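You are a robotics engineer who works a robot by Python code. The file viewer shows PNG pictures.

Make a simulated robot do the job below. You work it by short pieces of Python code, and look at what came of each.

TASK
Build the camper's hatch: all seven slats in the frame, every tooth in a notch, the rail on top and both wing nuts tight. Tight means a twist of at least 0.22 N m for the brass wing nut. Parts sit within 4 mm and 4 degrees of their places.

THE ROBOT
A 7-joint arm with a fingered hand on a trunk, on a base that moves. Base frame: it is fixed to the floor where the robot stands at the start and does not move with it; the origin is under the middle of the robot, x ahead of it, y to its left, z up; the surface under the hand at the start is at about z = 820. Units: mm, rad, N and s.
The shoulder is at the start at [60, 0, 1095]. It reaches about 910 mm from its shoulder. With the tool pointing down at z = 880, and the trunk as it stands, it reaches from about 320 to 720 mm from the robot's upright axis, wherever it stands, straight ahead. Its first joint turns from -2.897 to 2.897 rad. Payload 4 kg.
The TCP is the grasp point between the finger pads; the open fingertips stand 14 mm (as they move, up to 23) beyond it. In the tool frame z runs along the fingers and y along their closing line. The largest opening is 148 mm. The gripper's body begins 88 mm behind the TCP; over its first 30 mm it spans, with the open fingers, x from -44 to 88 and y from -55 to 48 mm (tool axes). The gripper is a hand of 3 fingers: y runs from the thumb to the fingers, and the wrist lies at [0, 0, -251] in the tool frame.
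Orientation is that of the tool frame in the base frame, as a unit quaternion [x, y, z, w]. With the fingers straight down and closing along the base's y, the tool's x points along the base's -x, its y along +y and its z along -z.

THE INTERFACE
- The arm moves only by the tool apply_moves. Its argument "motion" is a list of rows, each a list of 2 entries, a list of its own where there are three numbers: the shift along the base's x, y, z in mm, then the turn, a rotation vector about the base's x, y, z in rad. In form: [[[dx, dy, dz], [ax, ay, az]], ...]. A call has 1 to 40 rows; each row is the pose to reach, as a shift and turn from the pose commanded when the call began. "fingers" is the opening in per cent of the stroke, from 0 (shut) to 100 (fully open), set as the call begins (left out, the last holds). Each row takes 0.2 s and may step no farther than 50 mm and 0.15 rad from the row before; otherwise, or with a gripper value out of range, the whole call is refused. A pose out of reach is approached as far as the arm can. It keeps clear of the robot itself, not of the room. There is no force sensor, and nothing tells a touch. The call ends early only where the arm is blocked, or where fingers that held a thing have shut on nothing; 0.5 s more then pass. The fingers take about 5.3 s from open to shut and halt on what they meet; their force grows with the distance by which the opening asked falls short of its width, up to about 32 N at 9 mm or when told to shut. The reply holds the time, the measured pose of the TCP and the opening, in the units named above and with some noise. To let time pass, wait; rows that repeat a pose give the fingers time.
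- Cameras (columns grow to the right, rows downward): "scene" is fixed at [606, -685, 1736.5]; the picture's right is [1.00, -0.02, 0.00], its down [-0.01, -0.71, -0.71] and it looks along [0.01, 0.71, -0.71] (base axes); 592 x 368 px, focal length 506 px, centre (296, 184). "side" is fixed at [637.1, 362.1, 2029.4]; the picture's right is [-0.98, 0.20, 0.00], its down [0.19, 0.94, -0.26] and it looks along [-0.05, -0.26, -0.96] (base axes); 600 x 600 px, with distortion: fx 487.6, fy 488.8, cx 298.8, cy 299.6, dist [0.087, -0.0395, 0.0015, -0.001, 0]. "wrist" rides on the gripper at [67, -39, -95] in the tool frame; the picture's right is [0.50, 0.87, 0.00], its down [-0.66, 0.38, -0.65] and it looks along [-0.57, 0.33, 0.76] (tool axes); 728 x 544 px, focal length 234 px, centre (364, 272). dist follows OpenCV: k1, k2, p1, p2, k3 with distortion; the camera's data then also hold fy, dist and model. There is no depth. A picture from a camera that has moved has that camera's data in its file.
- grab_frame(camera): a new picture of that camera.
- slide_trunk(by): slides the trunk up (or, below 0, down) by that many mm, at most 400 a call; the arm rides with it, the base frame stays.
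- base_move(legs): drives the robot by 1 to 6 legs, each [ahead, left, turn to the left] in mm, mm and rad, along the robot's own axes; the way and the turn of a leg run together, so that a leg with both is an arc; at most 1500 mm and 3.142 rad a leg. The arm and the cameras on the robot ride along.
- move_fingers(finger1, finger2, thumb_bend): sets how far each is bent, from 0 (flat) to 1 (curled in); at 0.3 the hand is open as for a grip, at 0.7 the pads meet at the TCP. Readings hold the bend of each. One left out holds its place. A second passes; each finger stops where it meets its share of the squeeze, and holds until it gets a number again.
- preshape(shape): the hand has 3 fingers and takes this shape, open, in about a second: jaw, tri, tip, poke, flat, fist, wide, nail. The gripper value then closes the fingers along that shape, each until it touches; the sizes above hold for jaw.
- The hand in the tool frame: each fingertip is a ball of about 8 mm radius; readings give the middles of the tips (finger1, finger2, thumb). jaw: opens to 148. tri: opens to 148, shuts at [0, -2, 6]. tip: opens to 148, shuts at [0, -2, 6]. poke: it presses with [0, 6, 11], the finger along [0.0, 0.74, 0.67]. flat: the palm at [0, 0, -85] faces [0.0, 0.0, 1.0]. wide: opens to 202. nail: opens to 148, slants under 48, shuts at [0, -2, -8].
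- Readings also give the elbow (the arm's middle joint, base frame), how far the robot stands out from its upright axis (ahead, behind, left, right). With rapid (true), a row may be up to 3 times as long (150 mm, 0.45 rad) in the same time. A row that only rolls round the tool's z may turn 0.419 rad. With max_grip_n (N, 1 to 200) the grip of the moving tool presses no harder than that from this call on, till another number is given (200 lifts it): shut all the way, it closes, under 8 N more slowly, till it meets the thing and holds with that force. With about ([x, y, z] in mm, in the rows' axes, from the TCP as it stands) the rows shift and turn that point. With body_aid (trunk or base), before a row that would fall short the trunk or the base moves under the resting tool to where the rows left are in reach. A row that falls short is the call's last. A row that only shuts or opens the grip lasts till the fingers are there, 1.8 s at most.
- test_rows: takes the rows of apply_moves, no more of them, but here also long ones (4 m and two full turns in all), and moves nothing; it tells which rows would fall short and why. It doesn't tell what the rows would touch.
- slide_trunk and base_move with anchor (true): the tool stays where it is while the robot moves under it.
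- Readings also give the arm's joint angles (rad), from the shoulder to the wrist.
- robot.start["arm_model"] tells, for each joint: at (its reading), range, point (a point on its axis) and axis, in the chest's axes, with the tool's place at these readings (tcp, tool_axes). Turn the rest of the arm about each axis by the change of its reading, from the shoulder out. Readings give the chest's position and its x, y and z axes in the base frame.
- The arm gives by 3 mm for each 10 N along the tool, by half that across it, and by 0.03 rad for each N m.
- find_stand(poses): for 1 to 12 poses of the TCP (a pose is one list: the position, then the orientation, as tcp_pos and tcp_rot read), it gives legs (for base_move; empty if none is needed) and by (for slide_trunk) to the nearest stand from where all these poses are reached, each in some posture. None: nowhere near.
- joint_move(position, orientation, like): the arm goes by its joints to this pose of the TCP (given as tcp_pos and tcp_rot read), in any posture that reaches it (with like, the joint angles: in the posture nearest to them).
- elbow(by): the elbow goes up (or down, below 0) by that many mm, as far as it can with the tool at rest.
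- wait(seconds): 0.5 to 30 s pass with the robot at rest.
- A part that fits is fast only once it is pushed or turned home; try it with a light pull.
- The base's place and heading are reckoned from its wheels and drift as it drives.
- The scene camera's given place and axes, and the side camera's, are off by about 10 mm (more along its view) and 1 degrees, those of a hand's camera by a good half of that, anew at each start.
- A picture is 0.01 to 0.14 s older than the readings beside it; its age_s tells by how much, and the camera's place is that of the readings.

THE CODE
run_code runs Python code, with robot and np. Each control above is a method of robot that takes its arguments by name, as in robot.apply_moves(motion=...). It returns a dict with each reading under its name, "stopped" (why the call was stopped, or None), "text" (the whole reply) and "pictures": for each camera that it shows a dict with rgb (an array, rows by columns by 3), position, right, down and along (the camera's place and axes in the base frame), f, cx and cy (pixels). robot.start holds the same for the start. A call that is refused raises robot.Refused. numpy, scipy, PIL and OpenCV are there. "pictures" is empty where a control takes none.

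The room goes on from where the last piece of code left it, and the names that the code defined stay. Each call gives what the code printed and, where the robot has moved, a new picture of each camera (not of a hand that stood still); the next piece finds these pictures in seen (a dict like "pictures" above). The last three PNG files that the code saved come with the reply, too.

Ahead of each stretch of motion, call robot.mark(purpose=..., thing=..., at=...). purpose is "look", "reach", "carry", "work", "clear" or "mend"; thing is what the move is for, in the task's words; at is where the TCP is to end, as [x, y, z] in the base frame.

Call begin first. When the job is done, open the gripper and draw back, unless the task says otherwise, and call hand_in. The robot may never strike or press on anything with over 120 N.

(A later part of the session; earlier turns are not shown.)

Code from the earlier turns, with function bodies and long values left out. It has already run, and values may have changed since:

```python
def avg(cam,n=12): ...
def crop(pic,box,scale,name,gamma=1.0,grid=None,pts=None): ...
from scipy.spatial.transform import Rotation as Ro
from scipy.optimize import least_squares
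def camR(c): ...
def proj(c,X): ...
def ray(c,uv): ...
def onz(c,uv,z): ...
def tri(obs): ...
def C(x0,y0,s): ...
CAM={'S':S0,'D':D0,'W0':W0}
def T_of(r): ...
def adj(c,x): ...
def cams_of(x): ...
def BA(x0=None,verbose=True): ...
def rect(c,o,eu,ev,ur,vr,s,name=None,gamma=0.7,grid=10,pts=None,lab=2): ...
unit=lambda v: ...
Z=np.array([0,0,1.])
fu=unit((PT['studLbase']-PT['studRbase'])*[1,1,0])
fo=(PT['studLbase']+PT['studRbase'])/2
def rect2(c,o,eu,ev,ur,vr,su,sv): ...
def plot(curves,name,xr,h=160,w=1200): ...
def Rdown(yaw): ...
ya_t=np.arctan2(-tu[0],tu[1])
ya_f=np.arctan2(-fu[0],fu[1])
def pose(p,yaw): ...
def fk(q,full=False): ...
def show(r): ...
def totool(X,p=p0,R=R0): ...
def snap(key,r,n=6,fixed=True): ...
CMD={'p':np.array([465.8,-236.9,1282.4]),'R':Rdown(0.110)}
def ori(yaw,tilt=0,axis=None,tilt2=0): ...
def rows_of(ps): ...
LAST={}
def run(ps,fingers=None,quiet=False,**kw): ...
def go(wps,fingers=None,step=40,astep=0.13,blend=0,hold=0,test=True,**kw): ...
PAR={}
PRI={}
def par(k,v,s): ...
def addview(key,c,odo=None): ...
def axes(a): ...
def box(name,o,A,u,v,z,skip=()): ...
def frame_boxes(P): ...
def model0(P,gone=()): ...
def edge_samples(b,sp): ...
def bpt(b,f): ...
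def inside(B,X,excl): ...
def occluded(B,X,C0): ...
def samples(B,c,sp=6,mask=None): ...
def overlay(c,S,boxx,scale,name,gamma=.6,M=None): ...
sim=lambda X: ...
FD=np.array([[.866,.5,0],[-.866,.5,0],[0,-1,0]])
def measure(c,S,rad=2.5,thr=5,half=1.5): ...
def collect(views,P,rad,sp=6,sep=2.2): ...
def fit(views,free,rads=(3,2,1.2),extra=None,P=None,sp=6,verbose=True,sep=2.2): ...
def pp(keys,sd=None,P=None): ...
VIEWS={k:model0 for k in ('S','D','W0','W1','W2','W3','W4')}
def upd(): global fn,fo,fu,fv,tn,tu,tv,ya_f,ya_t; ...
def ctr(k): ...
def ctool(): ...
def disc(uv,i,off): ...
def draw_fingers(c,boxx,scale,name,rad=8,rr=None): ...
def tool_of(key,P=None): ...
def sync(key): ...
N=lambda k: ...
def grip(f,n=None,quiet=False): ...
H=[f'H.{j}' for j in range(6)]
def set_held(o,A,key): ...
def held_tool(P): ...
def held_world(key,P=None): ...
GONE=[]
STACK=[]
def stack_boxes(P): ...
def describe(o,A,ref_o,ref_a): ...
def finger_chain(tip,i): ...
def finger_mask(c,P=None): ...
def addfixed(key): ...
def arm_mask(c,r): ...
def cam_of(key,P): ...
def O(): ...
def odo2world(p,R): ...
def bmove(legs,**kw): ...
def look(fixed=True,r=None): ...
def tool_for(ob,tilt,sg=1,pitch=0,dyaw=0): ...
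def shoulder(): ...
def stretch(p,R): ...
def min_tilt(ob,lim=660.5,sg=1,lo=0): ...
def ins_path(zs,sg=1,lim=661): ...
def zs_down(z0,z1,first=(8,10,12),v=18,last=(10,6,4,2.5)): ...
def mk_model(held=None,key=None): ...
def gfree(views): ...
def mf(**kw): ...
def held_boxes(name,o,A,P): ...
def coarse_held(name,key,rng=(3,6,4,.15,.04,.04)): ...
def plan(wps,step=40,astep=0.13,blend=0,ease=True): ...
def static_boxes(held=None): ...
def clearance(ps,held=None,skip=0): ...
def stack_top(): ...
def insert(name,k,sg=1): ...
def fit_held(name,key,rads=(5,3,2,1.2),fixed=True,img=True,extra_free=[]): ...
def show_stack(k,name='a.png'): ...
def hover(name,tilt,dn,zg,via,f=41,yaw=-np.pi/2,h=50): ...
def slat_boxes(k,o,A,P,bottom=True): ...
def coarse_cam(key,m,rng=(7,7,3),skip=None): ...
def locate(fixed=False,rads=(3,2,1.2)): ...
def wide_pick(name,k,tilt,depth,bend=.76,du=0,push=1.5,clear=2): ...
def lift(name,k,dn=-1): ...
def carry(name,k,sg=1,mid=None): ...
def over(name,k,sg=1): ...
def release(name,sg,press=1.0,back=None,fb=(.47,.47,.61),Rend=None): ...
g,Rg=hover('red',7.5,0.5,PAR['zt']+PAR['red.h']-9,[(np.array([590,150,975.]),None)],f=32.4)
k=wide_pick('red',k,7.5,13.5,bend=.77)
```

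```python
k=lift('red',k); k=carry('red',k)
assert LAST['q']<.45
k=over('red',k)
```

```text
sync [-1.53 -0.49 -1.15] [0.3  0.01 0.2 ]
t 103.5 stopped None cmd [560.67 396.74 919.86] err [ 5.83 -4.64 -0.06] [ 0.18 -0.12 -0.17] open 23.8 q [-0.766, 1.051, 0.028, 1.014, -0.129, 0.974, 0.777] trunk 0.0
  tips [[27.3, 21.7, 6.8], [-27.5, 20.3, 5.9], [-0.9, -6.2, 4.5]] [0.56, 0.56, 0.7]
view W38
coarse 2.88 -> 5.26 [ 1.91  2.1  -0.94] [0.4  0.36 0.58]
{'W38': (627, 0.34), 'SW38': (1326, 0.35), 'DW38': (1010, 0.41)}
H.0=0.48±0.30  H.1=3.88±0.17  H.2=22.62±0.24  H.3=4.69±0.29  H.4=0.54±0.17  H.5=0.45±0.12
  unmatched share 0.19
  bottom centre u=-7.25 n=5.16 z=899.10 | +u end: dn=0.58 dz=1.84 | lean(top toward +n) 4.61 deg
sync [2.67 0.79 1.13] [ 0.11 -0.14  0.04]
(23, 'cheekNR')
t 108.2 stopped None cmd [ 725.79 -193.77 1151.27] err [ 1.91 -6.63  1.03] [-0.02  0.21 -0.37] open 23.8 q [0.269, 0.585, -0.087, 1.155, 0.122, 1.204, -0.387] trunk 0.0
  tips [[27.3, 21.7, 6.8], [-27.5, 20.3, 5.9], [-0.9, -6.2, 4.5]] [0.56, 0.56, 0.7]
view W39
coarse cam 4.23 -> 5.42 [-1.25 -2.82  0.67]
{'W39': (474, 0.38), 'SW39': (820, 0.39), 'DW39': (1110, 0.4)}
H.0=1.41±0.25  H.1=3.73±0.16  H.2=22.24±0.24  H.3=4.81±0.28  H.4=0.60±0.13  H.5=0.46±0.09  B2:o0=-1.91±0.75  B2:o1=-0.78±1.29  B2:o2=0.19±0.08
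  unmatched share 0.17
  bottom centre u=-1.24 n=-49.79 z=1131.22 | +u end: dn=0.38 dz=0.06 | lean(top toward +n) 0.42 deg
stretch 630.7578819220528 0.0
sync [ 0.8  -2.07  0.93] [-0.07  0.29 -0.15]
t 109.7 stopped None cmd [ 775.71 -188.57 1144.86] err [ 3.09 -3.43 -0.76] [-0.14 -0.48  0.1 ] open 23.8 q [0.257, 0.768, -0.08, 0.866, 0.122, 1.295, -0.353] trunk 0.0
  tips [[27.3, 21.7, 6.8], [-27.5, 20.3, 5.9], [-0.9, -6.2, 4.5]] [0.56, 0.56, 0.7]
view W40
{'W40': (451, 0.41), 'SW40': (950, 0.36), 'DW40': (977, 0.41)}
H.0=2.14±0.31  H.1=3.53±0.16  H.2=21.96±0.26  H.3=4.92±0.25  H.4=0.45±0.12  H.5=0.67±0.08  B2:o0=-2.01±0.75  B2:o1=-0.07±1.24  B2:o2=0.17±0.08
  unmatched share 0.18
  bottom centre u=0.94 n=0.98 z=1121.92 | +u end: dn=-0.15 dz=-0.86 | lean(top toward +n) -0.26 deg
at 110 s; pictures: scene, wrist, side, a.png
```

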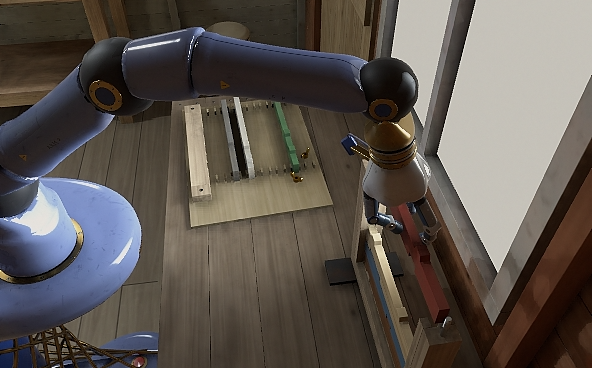

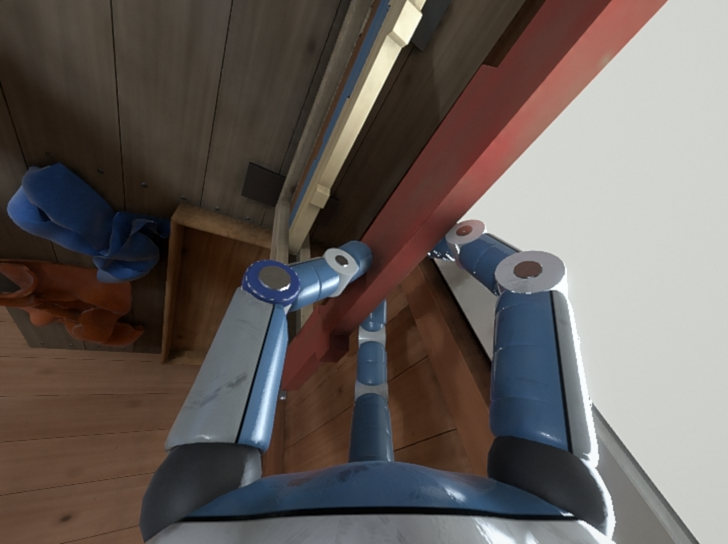

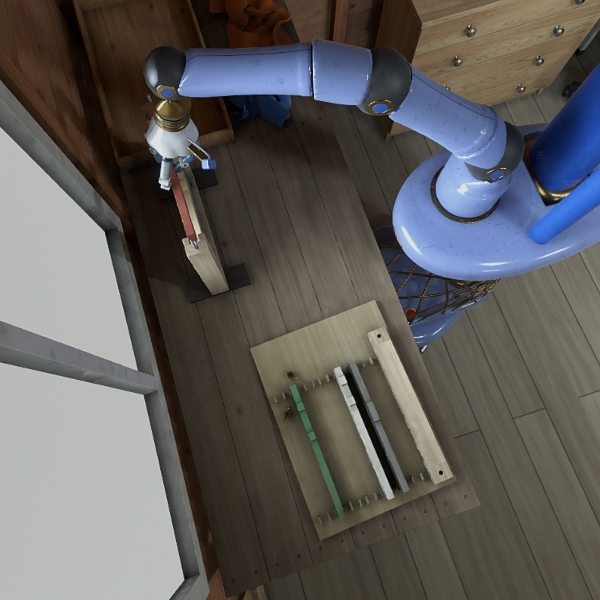

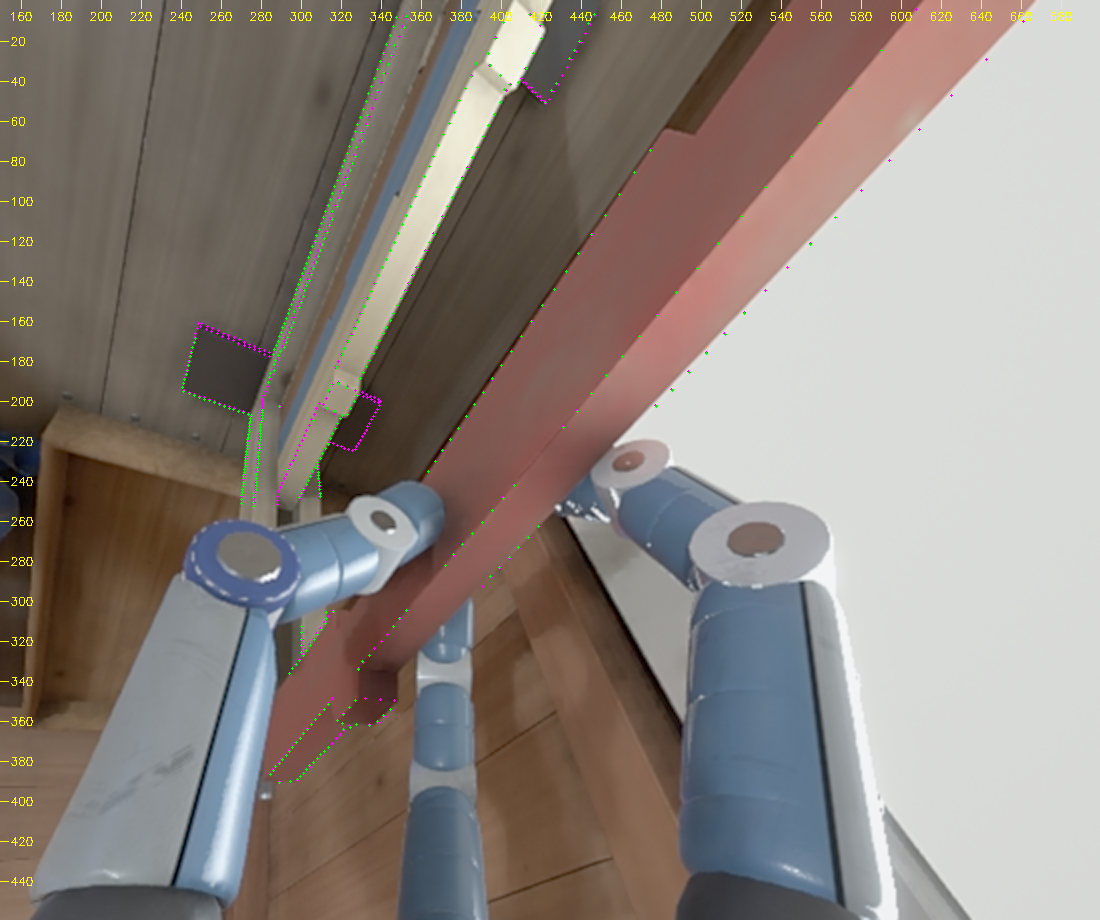

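```python
m=mk_model('red',k); Q=dict(PAR); kk=[a+b for a in ('tray','rail','gray','white','green') for b in ('.x','.y','.a')]
sd,Ms=fit({'S'+k:m,'D'+k:m},kk,rads=(2,1.2),P=Q); print({a:round((Q[a]-PAR[a])*(57.3 if a[-1]=='a' else 1),2) for a in kk})
k=insert('red',k)
```

```text
{'SW40': (638, 0.3), 'DW40': (612, 0.26)}
{'tray.x': np.float64(1.2), 'tray.y': np.float64(0.35), 'tray.a': np.float64(-0.17), 'rail.x': np.float64(0.7), 'rail.y': np.float64(0.33), 'rail.a': np.float64(-0.09), 'gray.x': np.float64(0.98), 'gray.y': np.float64(0.3), 'gray.a': np.float64(-0.1), 'white.x': np.float64(0.56), 'white.y': np.float64(0.17), 'white.a': np.float64(0.1), 'green.x': np.float64(0.99), 'green.y': np.float64(0.06), 'green.a': np.float64(-0.23)}
sync [ 1.08  0.38 -2.29] [-0.16 -0.4   0.29]
t 111.3 stopped None cmd [ 776.04 -189.34 1120.68] err [ 0.36 -3.76  0.32] [-0.23  0.11 -0.7 ] open 23.7 q [0.255, 0.77, -0.08, 0.93, 0.122, 1.239, -0.351] trunk 0.0
  tips [[27.3, 21.7, 6.8], [-27.5, 20.3, 5.9], [-0.9, -6.2, 4.5]] [0.56, 0.56, 0.7]
view W41
{'W41': (425, 0.44), 'SW41': (864, 0.36), 'DW41': (975, 0.42)}
H.0=1.46±0.33  H.1=3.79±0.16  H.2=22.31±0.25  H.3=4.72±0.28  H.4=0.53±0.11  H.5=0.28±0.09  B2:o0=-0.97±0.74  B2:o1=0.42±1.22  B2:o2=0.19±0.08
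  unmatched share 0.24
  bottom centre u=-0.52 n=-0.34 z=1099.68 | +u end: dn=-0.02 dz=-0.62 | lean(top toward +n) 0.03 deg
sync [-0.63  0.23  0.01] [-0.27  0.2  -0.4 ]
t 113.8 stopped None cmd [ 775.67 -188.64  997.84] err [ 1.63 -2.66  1.46] [ 0.35  0.02 -0.16] open 23.7 q [0.26, 0.857, -0.061, 1.15, 0.14, 0.934, -0.382] trunk 0.0
  tips [[27.3, 21.7, 6.8], [-28.2, 21.0, 6.3], [-0.9, -6.2, 4.5]] [0.55, 0.56, 0.7]
view W42
{'W42': (276, 0.5), 'SW42': (419, 0.35), 'DW42': (965, 0.41)}
H.0=0.88±0.63  H.1=3.14±0.53  H.2=22.26±0.51  H.3=6.10±0.58  H.4=0.14±0.20  H.5=0.29±0.14  B2:o0=-1.99±0.85  B2:o1=0.22±1.45  B2:o2=0.28±0.09
  unmatched share 0.34
  bottom centre u=1.30 n=-0.41 z=978.39 | +u end: dn=-0.10 dz=-0.19 | lean(top toward +n) 1.32 deg
seat at 977.0518442573887
at 114 s; pictures: scene, wrist, side, a.png
```

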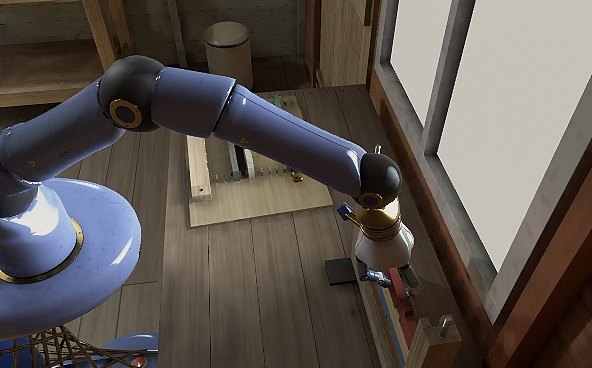

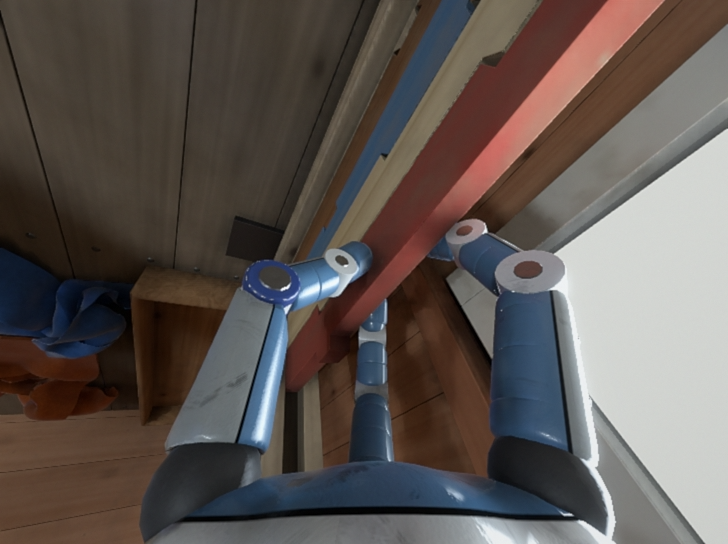

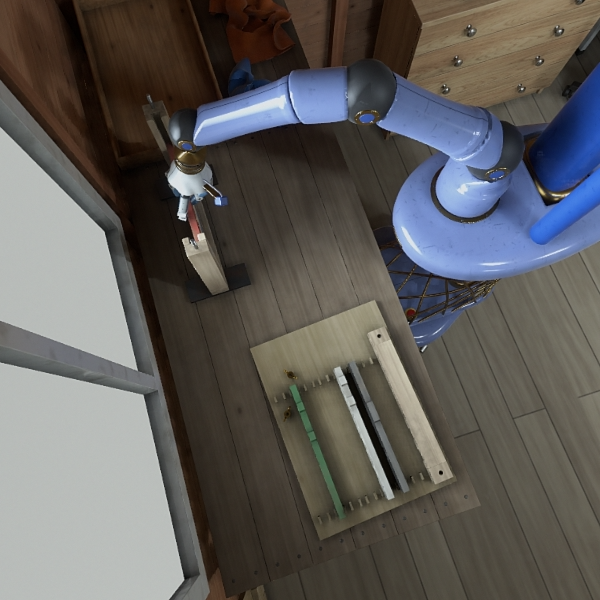

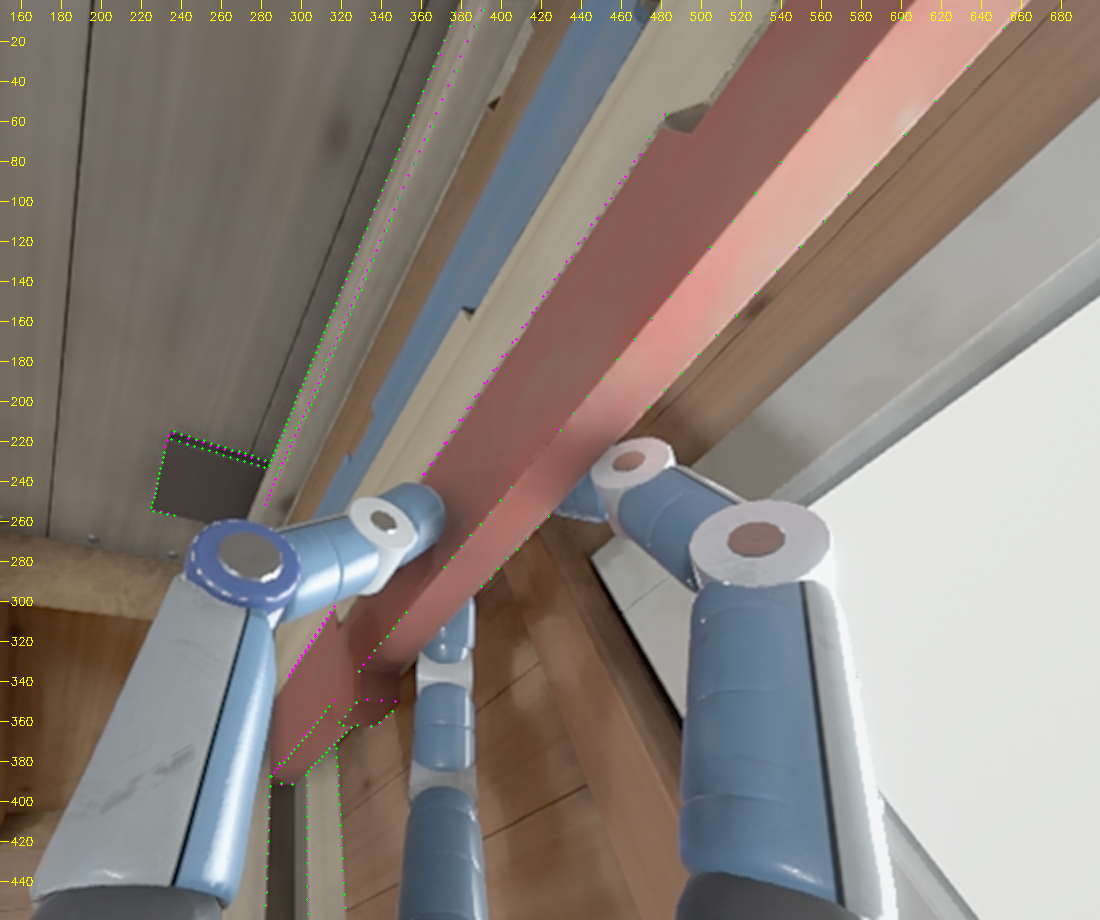

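```python
for a in kk: PAR[a]=Q[a]; PRI[a]=(Q[a],1.0 if a[-1]!='a' else .004)
k=release('red',1,1.5)
robot.mark(purpose="reach",thing="gray slat",at=list(ctr('gray')+Z*863))
sync(k)
g,Rg=hover('gray',-2,4.7,PAR['zt']+PAR['gray.h']-4,[(np.array([520,170,1000.]),None)],f=22)
k=locate()
def refit_tray(k,names):
    m=mk_model(); kk=[a+b for a in names for b in ('.x','.y','.a')]
    sd,Ms=fit({k:m},N(k)+O()+kk,rads=(3,2,1.2),sp=4); pp(kk,sd)
    for a in kk: PRI[a]=(PAR[a],PRI[a][1])
    overlay(CAM[k],samples(m(PAR),cam_of(k,PAR),4,CAM[k]['mask']),(150,0,700,460),2,'b.png',M=Ms[k]['m'])
refit_tray(k,['tray','rail','gray','white','green']); print(tool_of(k)[0]-g,(ctr('white')-ctr('gray'))@tn)
```

```text
t 115.6 None 51.5 [0.47, 0.47, 0.61] [[43.4, 25.7, 5.5], [-44.4, 26.2, 6.1], [0.3, -23.8, 5.3]]
t 117.8 stopped None cmd [ 647.48 -182.81 1041.34] err [ 0.52 -4.09  0.06] [ 0.29 -0.22 -0.16] open 51.4 q [0.291, 0.433, -0.056, 1.758, 0.143, 0.752, -0.449] trunk 0.0
  tips [[43.2, 25.4, 6.4], [-45.1, 25.0, 6.4], [0.9, -23.5, 6.0]] [0.47, 0.47, 0.61]
view W43
coarse cam 4.74 -> 4.87 [ 0.83  0.39 -1.28]
{'W43': (518, 0.35), 'SW43': (796, 0.34), 'DW43': (1059, 0.27)}
B2:o0=0.19±0.75  B2:o1=4.05±1.21  B2:o2=0.03±0.08
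sync [-0.37  1.4  -0.23] [ 0.27 -0.12 -0.27]
(22, 'white.t1')
t 121.7 stopped None cmd [456.95 386.48 913.5 ] err [ 2.45 -3.78  1.7 ] [ 0.11 -0.12 -0.03] open 32.6 q [-0.815, 0.92, 0.089, 1.292, -0.054, 0.956, 0.833] trunk 0.0
  tips [[22.1, 13.1, 6.0], [-20.9, 11.4, 6.7], [0.9, -23.5, 6.0]] [0.61, 0.61, 0.62]
view W44
coarse cam 3.04 -> 5.31 [-3.   -0.78 -0.54]
{'W44': (839, 0.41)}
B2:o0=-1.46±0.87  B2:o1=1.67±0.87  B2:o2=0.19±0.07
{'W44': (839, 0.35)}
tray.x=507.34±0.51  tray.y=344.53±0.48  tray.a=10.13±0.13  rail.x=367.21±0.45  rail.y=350.22±0.99  rail.a=10.11±0.10  gray.x=452.42±0.42  gray.y=385.50±0.51  gray.a=10.11±0.07  white.x=489.62±0.43  white.y=392.14±0.52  white.a=10.14±0.06  green.x=602.15±0.44  green.y=411.21±0.46  green.a=10.12±0.08
[-1.14 -0.89 52.25] 37.79289995096459
at 122 s; pictures: scene, wrist, side, a.png, b.png
```

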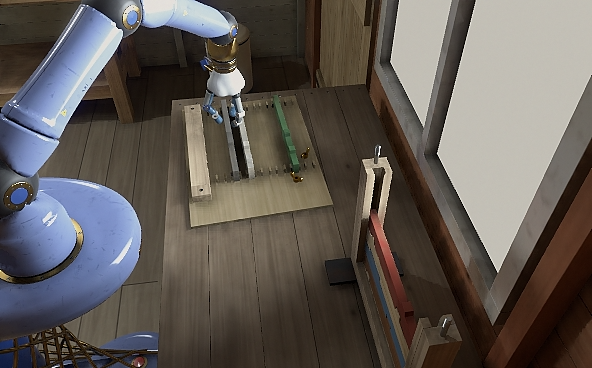

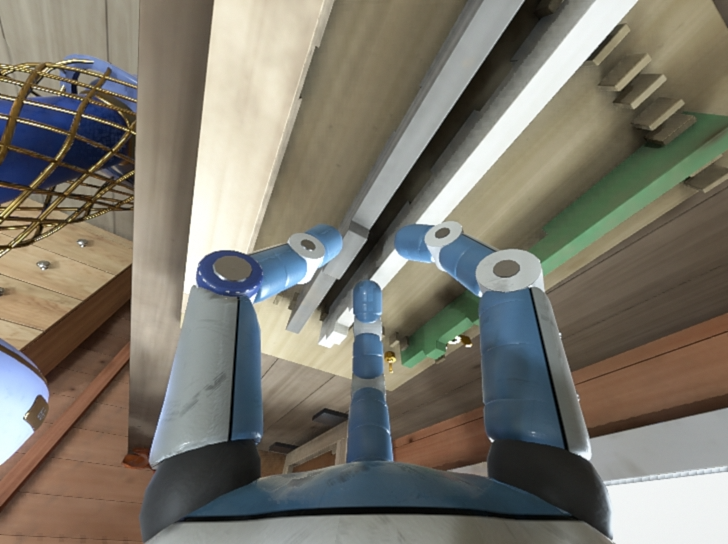

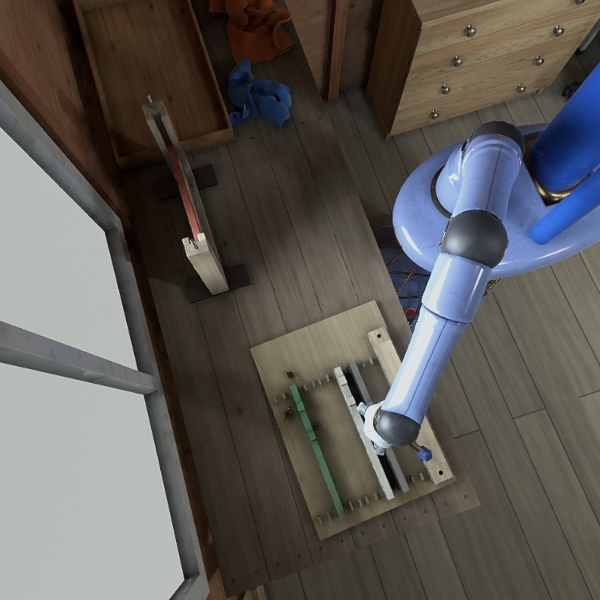

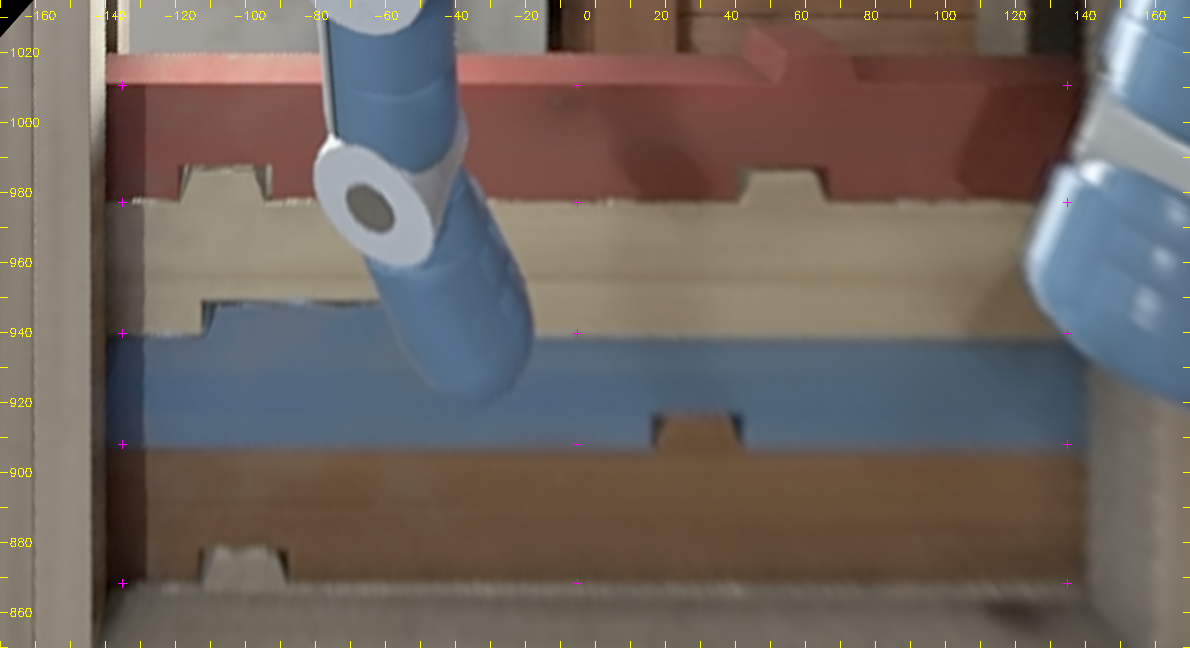

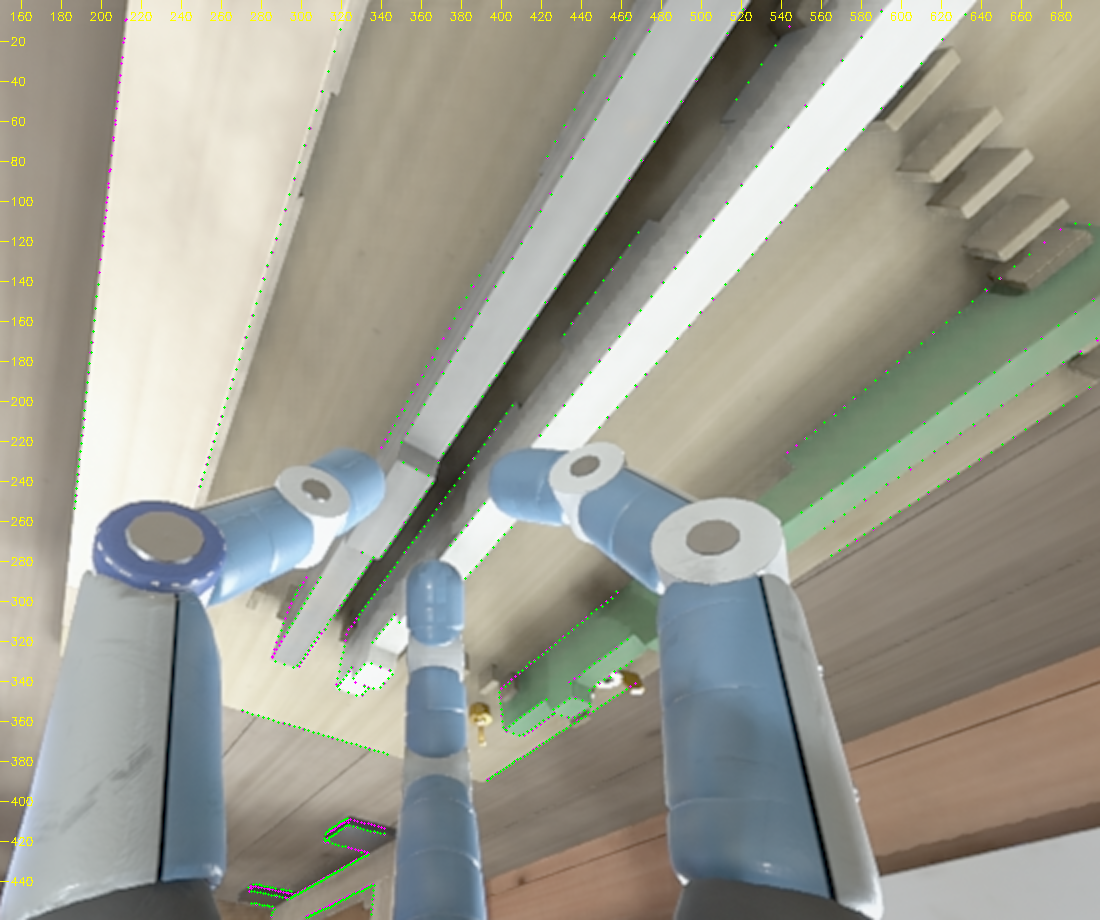

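```python
Ar=axes(PAR['rail.a'])
rect(cam_of(k,PAR),ctr('rail')-Ar[1]*22.5,Ar[0],Z,(-190,190),(820,865),3.5,'c.png')
sync(k)
def flipmid(Rp):
    y0=ya_t-np.pi/2
    return [(np.array([500,230,990.]),ori(y0-1.0)),(np.array([530,60,1060.]),ori(y0-2.1,3)),(np.array([620,-100,1130.]),Rp)]
Rp=ori(ya_f-1.5*np.pi,7)
ps=plan(flipmid(Rp)+[(fo-fn*8+Z*1152,Rp),(fo-fn*8+Z*1040,Rp)],45,.145); print(len(ps),robot.test_rows(motion=rows_of(ps))['text'])
def narrow_pick(name,tilt,depth,dn=4.9):
    A=axes(PAR[name+'.a']); n=-A[1]; Rg=ori(PAR[name+'.a']-np.pi/2,tilt,A[0]); t=np.radians(tilt)
    g=ctr(name)+n*dn+Z*(PAR['zt']+PAR[name+'.h']-depth+6*np.cos(t)-12*np.sin(t))
    go([(g+Z*(depth+14),Rg,13),(g,Rg,7)]); kg=look(False); fit({kg:mk_model()},N(kg),rads=(3,2,1.2)); print('at',tool_of(kg)[0]-g)
    run([(CMD['p']+n*1.5,CMD['R'])],0,max_grip_n=16) if False else grip(0,16)
    k=look(False); set_held(ctr(name)+Z*PAR['zt'],A,kg); pp(H)
    coarse_held(name,k,(2,6,4,.2,.04,.04)); fit_held(name,k,rads=(2,1.2),fixed=False); describe(*held_world(k),ctr(name),PAR[name+'.a'])
    return k
assert 'every row' in robot.test_rows(motion=rows_of(ps))['text']
k=narrow_pick('gray',-2,10.5,5.5)
```

```text
sync [-1.14 -0.89  2.25] [0.01 0.   0.16]
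31 would fall short: row 27, 28 (row 27: joint 7 at its end (1 is at the shoulder); short by 19.0 mm and 0.0 rad; another posture of the arm reaches the last pose; with body_aid the robot looks for a place from which the rows are in reach)
fingertips at the last pose, as now bent (base frame): [[770.0, -214.0, 1031.0], [765.0, -172.0, 1031.0], [803.0, -188.0, 1036.0]]
Traceback (most recent call last):
  File "code60", line 18, in <module>
    assert 'every row' in robot.test_rows(motion=rows_of(ps))['text']
           ^^^^^^^^^^^^^^^^^^^^^^^^^^^^^^^^^^^^^^^^^^^^^^^^^^^^^^^^^^
AssertionError
at 122 s; pictures: scene, wrist, side, c.png
```

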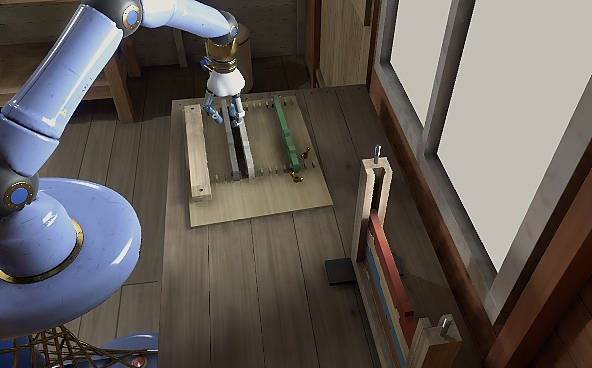

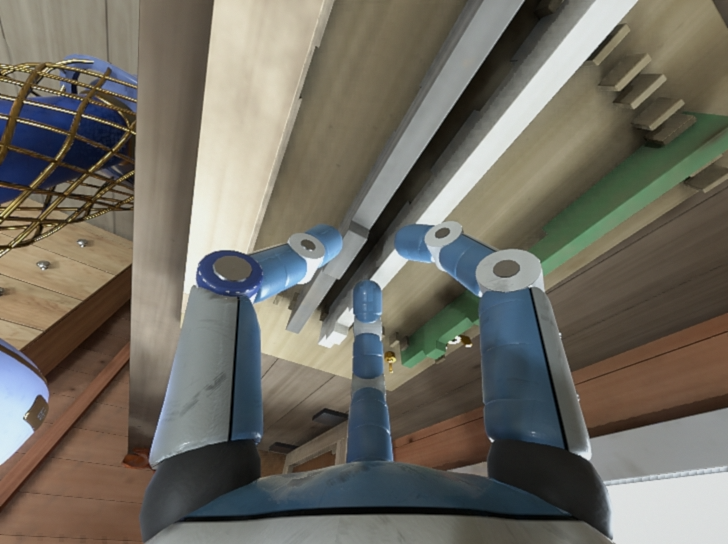

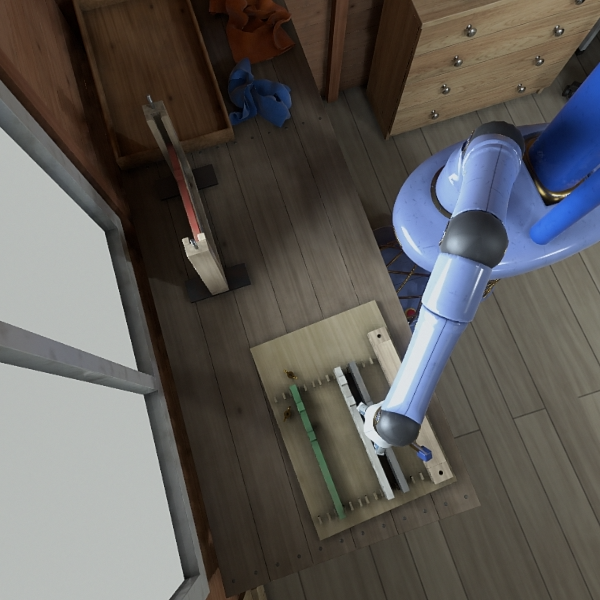

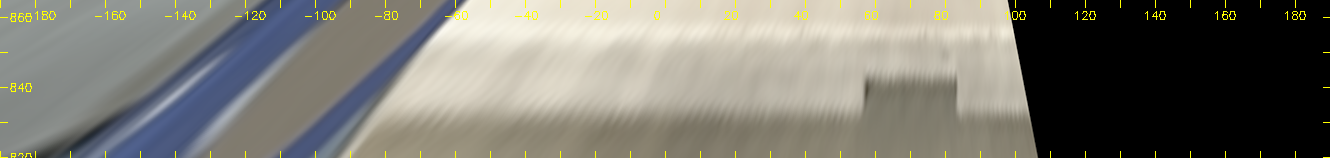

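```python
for th in (5,7,9,11):
    Rp=ori(ya_f-1.5*np.pi,th); 
    wp=flipmid(Rp)+[(fo-fn*58+Z*1158,Rp)]
    fine=[(fo-fn*d+Z*z,Rp) for d,z in ((45,1157),(32,1156),(20,1155),(14,1154),(8,1153),(8,1148),(8,1140),(8,1130),(8,1110),(8,1080),(8,1040))]
    t=robot.test_rows(motion=rows_of([(w[0],w[1]) for w in wp]+fine))
    print(th,round(stretch(*fine[4])),t['text'].split('\n')[0])
def ik(p,R,q0,w=.002):
    r=LAST['r']; cp=np.array(r['chest position']); ca=np.array(r['chest axes'])
    def f(q):
        a,b=fk(q); return np.r_[(cp+a@ca-p)/100,Ro.from_matrix(ca.T@b@R.as_matrix().T).as_rotvec(),w*(q-q0)]
    s=least_squares(f,q0); return s.x,np.abs(s.fun[:6]).max()
print(ik(fo-fn*8+Z*1152,ori(ya_f-1.5*np.pi,7),np.array([.27,.9,0,.6,0,1.5,2.8])))
```

```text
5 664 would fall short: row 6, 7, 8, 9, 10, 11, 12, 13, 14 (row 6: joint 7 at its end (1 is at the shoulder); short by 10.0 mm and 0.0 rad; another posture of the arm reaches the last pose; with body_aid the robot looks for a place from which the rows are in reach)
7 656 would fall short: row 7, 8, 9, 10, 11, 12, 13 (row 7: joint 7 at its end (1 is at the shoulder); short by 13.0 mm and 0.0 rad; another posture of the arm reaches the last pose; with body_aid the robot looks for a place from which the rows are in reach)
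9 648 would fall short: row 7, 8, 9, 10, 11, 12 (row 7: joint 7 at its end (1 is at the shoulder); short by 5.0 mm and 0.0 rad; another posture of the arm reaches the last pose; with body_aid the robot looks for a place from which the rows are in reach)
11 640 would fall short: row 9, 10 (row 9: joint 7 at its end (1 is at the shoulder); short by 5.0 mm and 0.0 rad; another posture of the arm reaches the last pose; with body_aid the robot looks for a place from which the rows are in reach)
(array([0.28, 0.91, 0.01, 0.55, 0.03, 1.56, 2.85]), np.float64(1.65031849445591e-06))
at 122 s; pictures: scene, wrist, side
```

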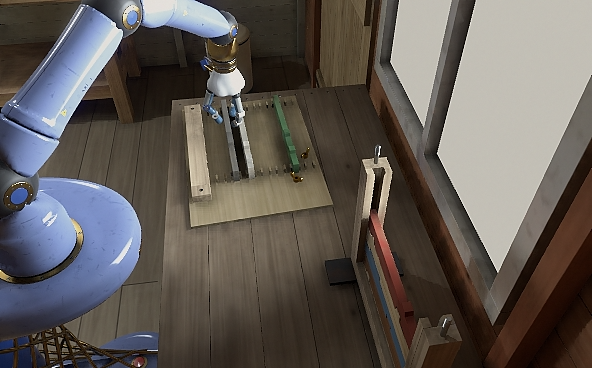

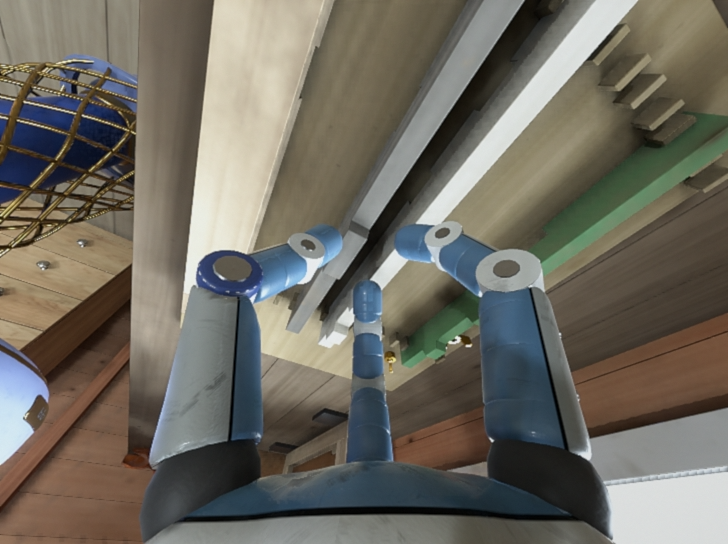

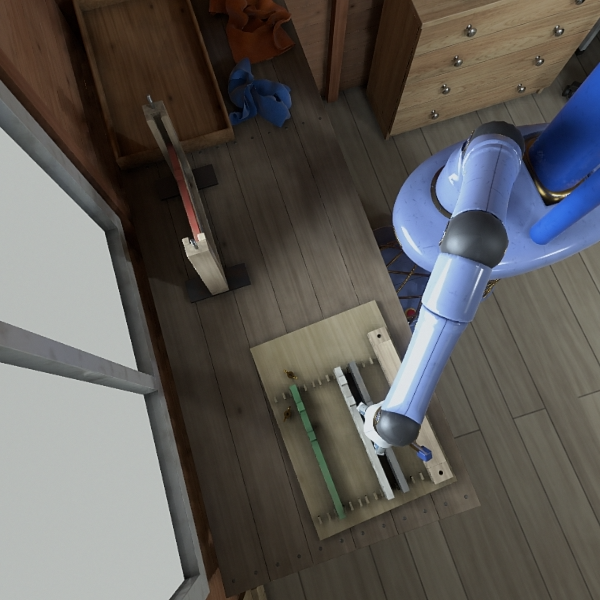

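```python
def tst(th,t2,dy,du=0):
    Rp=ori(ya_f-1.5*np.pi+np.radians(dy),th,None,t2)
    wp=flipmid(Rp)+[(fo-fn*58+Z*1158+fu*du,Rp)]
    fine=[(fo-fn*d+Z*z+fu*du,Rp) for d,z in ((45,1157),(32,1156),(20,1155),(14,1154),(8,1153),(8,1148),(8,1140),(8,1130),(8,1110),(8,1080),(8,1040))]
    t=robot.test_rows(motion=rows_of([(w[0],w[1]) for w in wp]+fine))
    print(th,t2,dy,round(stretch(*fine[4])),ik(*fine[4],np.array([.27,.9,0,.6,0,1.5,2.8]))[0],t['text'].split('\n')[0][:135])
for a in [(7,0,3),(7,0,6),(7,0,9),(7,0,12),(7,0,18),(7,-10,0),(7,-15,0),(7,-20,0),(7,-25,0),(5,-25,0),(5,-30,0),(9,-15,0),(9,-10,0)]: tst(*a)
```

```text
7 0 3 656 [0.28 0.92 0.02 0.55 0.02 1.56 2.8 ] would fall short: row 6, 7, 8, 9, 10, 11, 12, 13, 14, 15 (row 6: joint 7 at its end (1 is at the shoulder); short by 14.0 mm and 0.0 ra
7 0 6 656 [0.28 0.92 0.02 0.55 0.02 1.56 2.75] every row is in reach
7 0 9 656 [0.28 0.92 0.03 0.55 0.01 1.56 2.7 ] every row is in reach
7 0 12 656 [0.29 0.92 0.04 0.55 0.01 1.56 2.65] every row is in reach
7 0 18 656 [ 0.29  0.92  0.05  0.55 -0.    1.56  2.55] every row is in reach
7 -10 0 645 [ 0.18  0.83 -0.07  0.71 -0.09  1.44  2.92] would fall short: row 9, 10 (row 9: joint 7 at its end (1 is at the shoulder); short by 5.0 mm and 0.0 rad; another posture of the arm 
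7 -15 0 640 [ 0.13  0.81 -0.11  0.77 -0.15  1.39  2.96] every row is in reach
7 -20 0 635 [ 0.07  0.79 -0.15  0.83 -0.22  1.35  3.01] every row is in reach
7 -25 0 630 [ 0.02  0.79 -0.19  0.87 -0.29  1.32  3.06] every row is in reach
5 -25 0 638 [ 0.02  0.83 -0.19  0.79 -0.28  1.38  3.04] every row is in reach
5 -30 0 633 [-0.03  0.82 -0.23  0.84 -0.35  1.35  3.09] every row is in reach
9 -15 0 631 [ 0.13  0.77 -0.11  0.86 -0.15  1.32  2.98] every row is in reach
9 -10 0 637 [ 0.18  0.79 -0.07  0.81 -0.09  1.36  2.93] every row is in reach
at 122 s; pictures: scene, wrist, side
```

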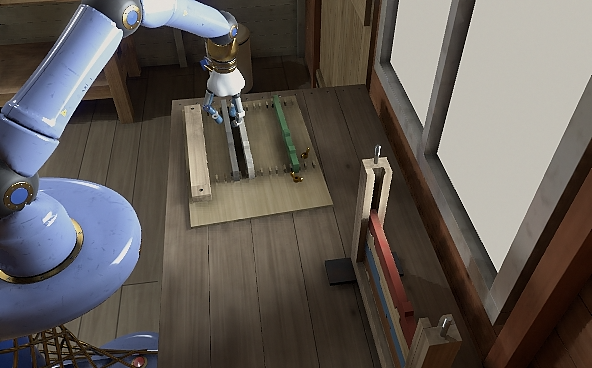

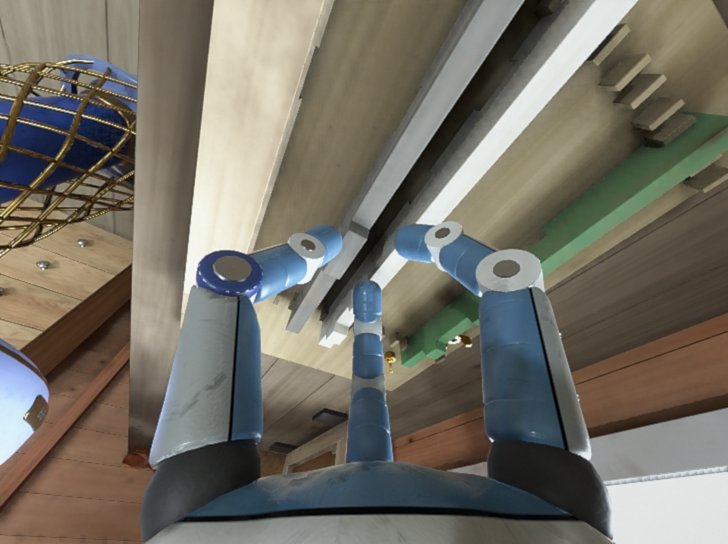

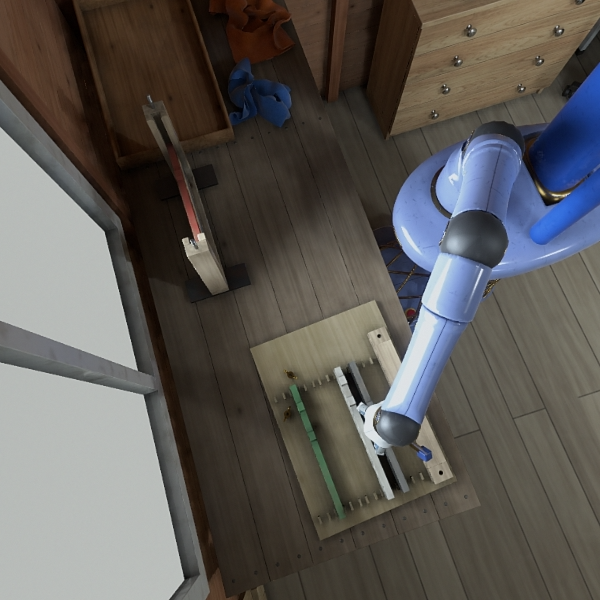

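```python
def wide_pick(name,k,tilt,depth,bend=.77,du=0,push=1.5,clear=2,sg=1):
    sync(k); a=PAR[name+'.a']+(0 if sg>0 else np.pi); A=axes(a); n=-A[1]; Rg=ori(a-np.pi/2,tilt,A[0]); t=np.radians(tilt)
    tp=np.array(LAST['r']['fingertips']); yf=np.mean([tp[0]@FD[0],tp[1]@FD[1]])/2
    c0=ctr(name)+A[0]*du+Z*(PAR['zt']+PAR[name+'.h']-depth+6*np.cos(t)-yf*np.sin(t))+n*(15.3-yf*np.cos(t)-6*np.sin(t))
    go([(c0+n*clear+Z*(depth+16),Rg,13),(c0+n*clear+Z*3,Rg,8),(c0-n*push,Rg,5)]); kg=look(False); m=mk_model()
    fit({kg:m},N(kg),rads=(3,2,1.2)); print('at',tool_of(kg)[0]-(c0-n*push))
    mf(thumb_bend=bend); k=look(False)
    set_held(ctr(name)+Z*PAR['zt'],axes(PAR[name+'.a']),kg); pp(H)
    coarse_held(name,k,(2,8,4,.2,.04,.04)); fit_held(name,k,rads=(2,1.2),fixed=False); describe(*held_world(k),ctr(name),PAR[name+'.a'])
    return k
p_=CMD['p']; R_=CMD['R']; w=np.cumsum([.2,.39,.39,.39,.39,.39,.39,.33,.2,.07]); w*=np.pi/w[-1]
ps=[(p_,R_*Ro.from_euler('z',-a)) for a in w]
print(robot.test_rows(motion=rows_of(ps))['text'][:100])
run(ps,fingers=31); mf(thumb_bend=.648)
k=locate(); refit_tray(k,['tray','rail','gray','white','green'])
```

```text
every row is in reach
fingertips at the last pose, as now bent (base frame): [[450.0, 358.0, 909.0],
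t 124.2 stopped None cmd [455.82 385.58 915.75] err [ 3.38 -3.18 -0.65] [-0.04 -0.3   0.29] open 45.3 q [-0.463, 1.051, 0.735, 1.295, -0.695, 1.079, -1.943] trunk 0.0
  tips [[26.9, 16.0, 6.0], [-27.3, 15.4, 5.8], [0.2, -31.3, 5.9]] [0.58, 0.58, 0.58]
t 125.1 None 29.1 [0.58, 0.58, 0.64] [[26.9, 16.0, 6.0], [-27.3, 15.4, 5.8], [0.1, -19.9, 6.6]]
view W45
coarse cam 4.5 -> 5.36 [ 1.09 -1.01  0.93]
{'W45': (508, 0.4)}
B2:o0=-0.77±0.80  B2:o1=0.91±0.93  B2:o2=0.14±0.07
{'W45': (498, 0.37)}
tray.x=506.85±0.55  tray.y=344.25±0.56  tray.a=10.12±0.14  rail.x=367.40±0.53  rail.y=350.21±0.65  rail.a=10.21±0.13  gray.x=452.43±0.46  gray.y=385.67±0.48  gray.a=10.11±0.11  white.x=489.82±0.47  white.y=392.20±0.48  white.a=10.07±0.13  green.x=602.28±0.48  green.y=411.05±0.52  green.a=10.21±0.11
at 125 s; pictures: scene, wrist, side, b.png
```

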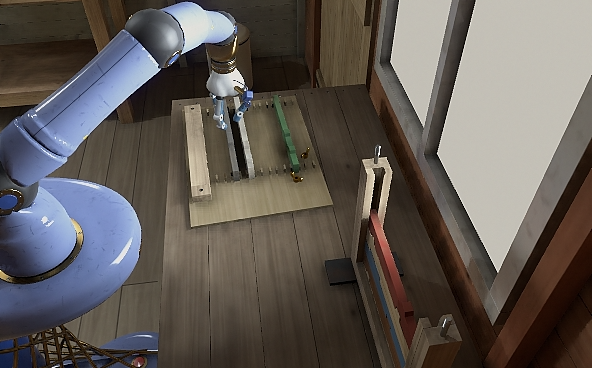

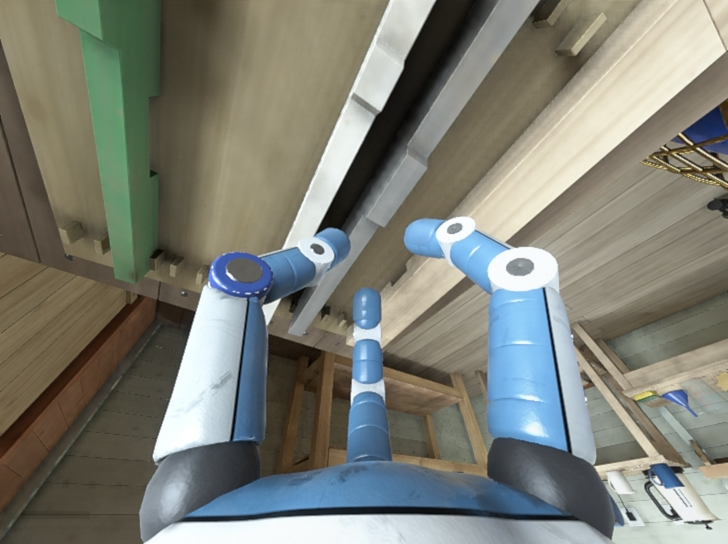

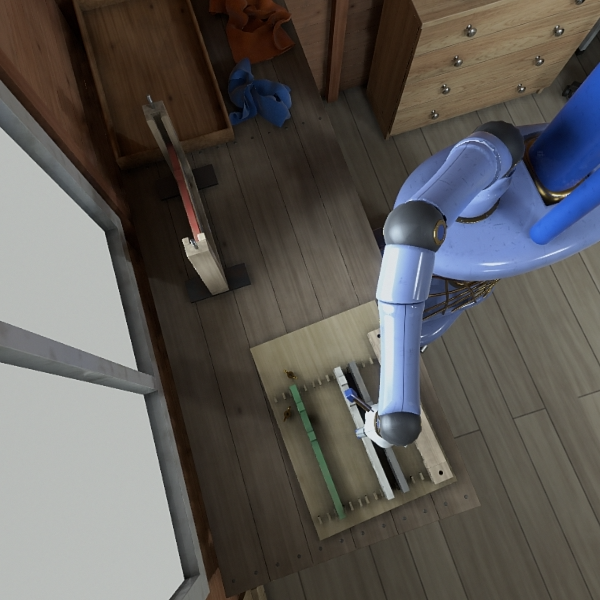

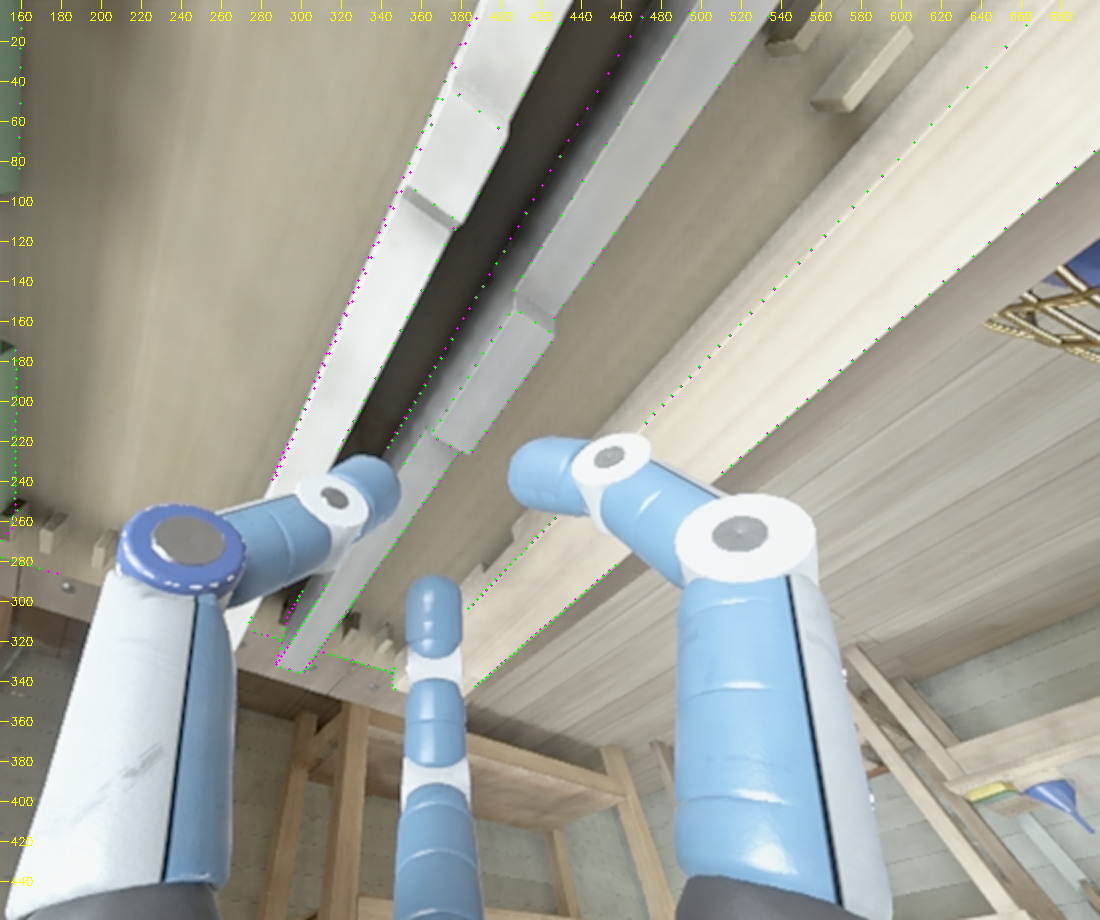

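```python
k=wide_pick('gray',k,3,10.5,push=-1.5,clear=2.3,sg=-1)
```

```text
sync [ 1.17 -0.69 -0.8 ] [-0.02 -0.26  0.32]
t 127.2 stopped None cmd [451.59 385.52 862.17] err [ 0.61 -3.12  3.13] [ 0.17  0.02 -0.29] open 27.8 q [-0.482, 1.138, 0.7, 1.286, -0.716, 1.004, -1.925] trunk 0.0
  tips [[26.9, 16.0, 6.0], [-27.3, 15.4, 5.8], [-0.2, -17.5, 5.0]] [0.58, 0.58, 0.64]
view W46
{'W46': (208, 0.54)}
at [-0.98 -0.15  2.51]
t 128.5 None 22.9 [0.57, 0.57, 0.7] [[26.5, 16.4, 6.0], [-27.0, 17.4, 5.7], [0.5, -11.7, 7.5]]
view W47
H.0=0.13  H.1=-3.37  H.2=32.55  H.3=0.00  H.4=0.00  H.5=0.00
coarse 2.37 -> 4.38 [-1.99  7.96  1.66] [-8.06 -0.76  0.51]
{'W47': (341, 0.43)}
H.0=-1.34±0.26  H.1=6.55±0.37  H.2=32.83±0.36  H.3=-7.22±0.48  H.4=-0.30±0.16  H.5=0.31±0.09
  unmatched share 0.35
  bottom centre u=1.90 n=-6.76 z=831.08 | +u end: dn=0.65 dz=0.77 | lean(top toward +n) 7.57 deg
at 128 s; pictures: scene, wrist, side, a.png
```

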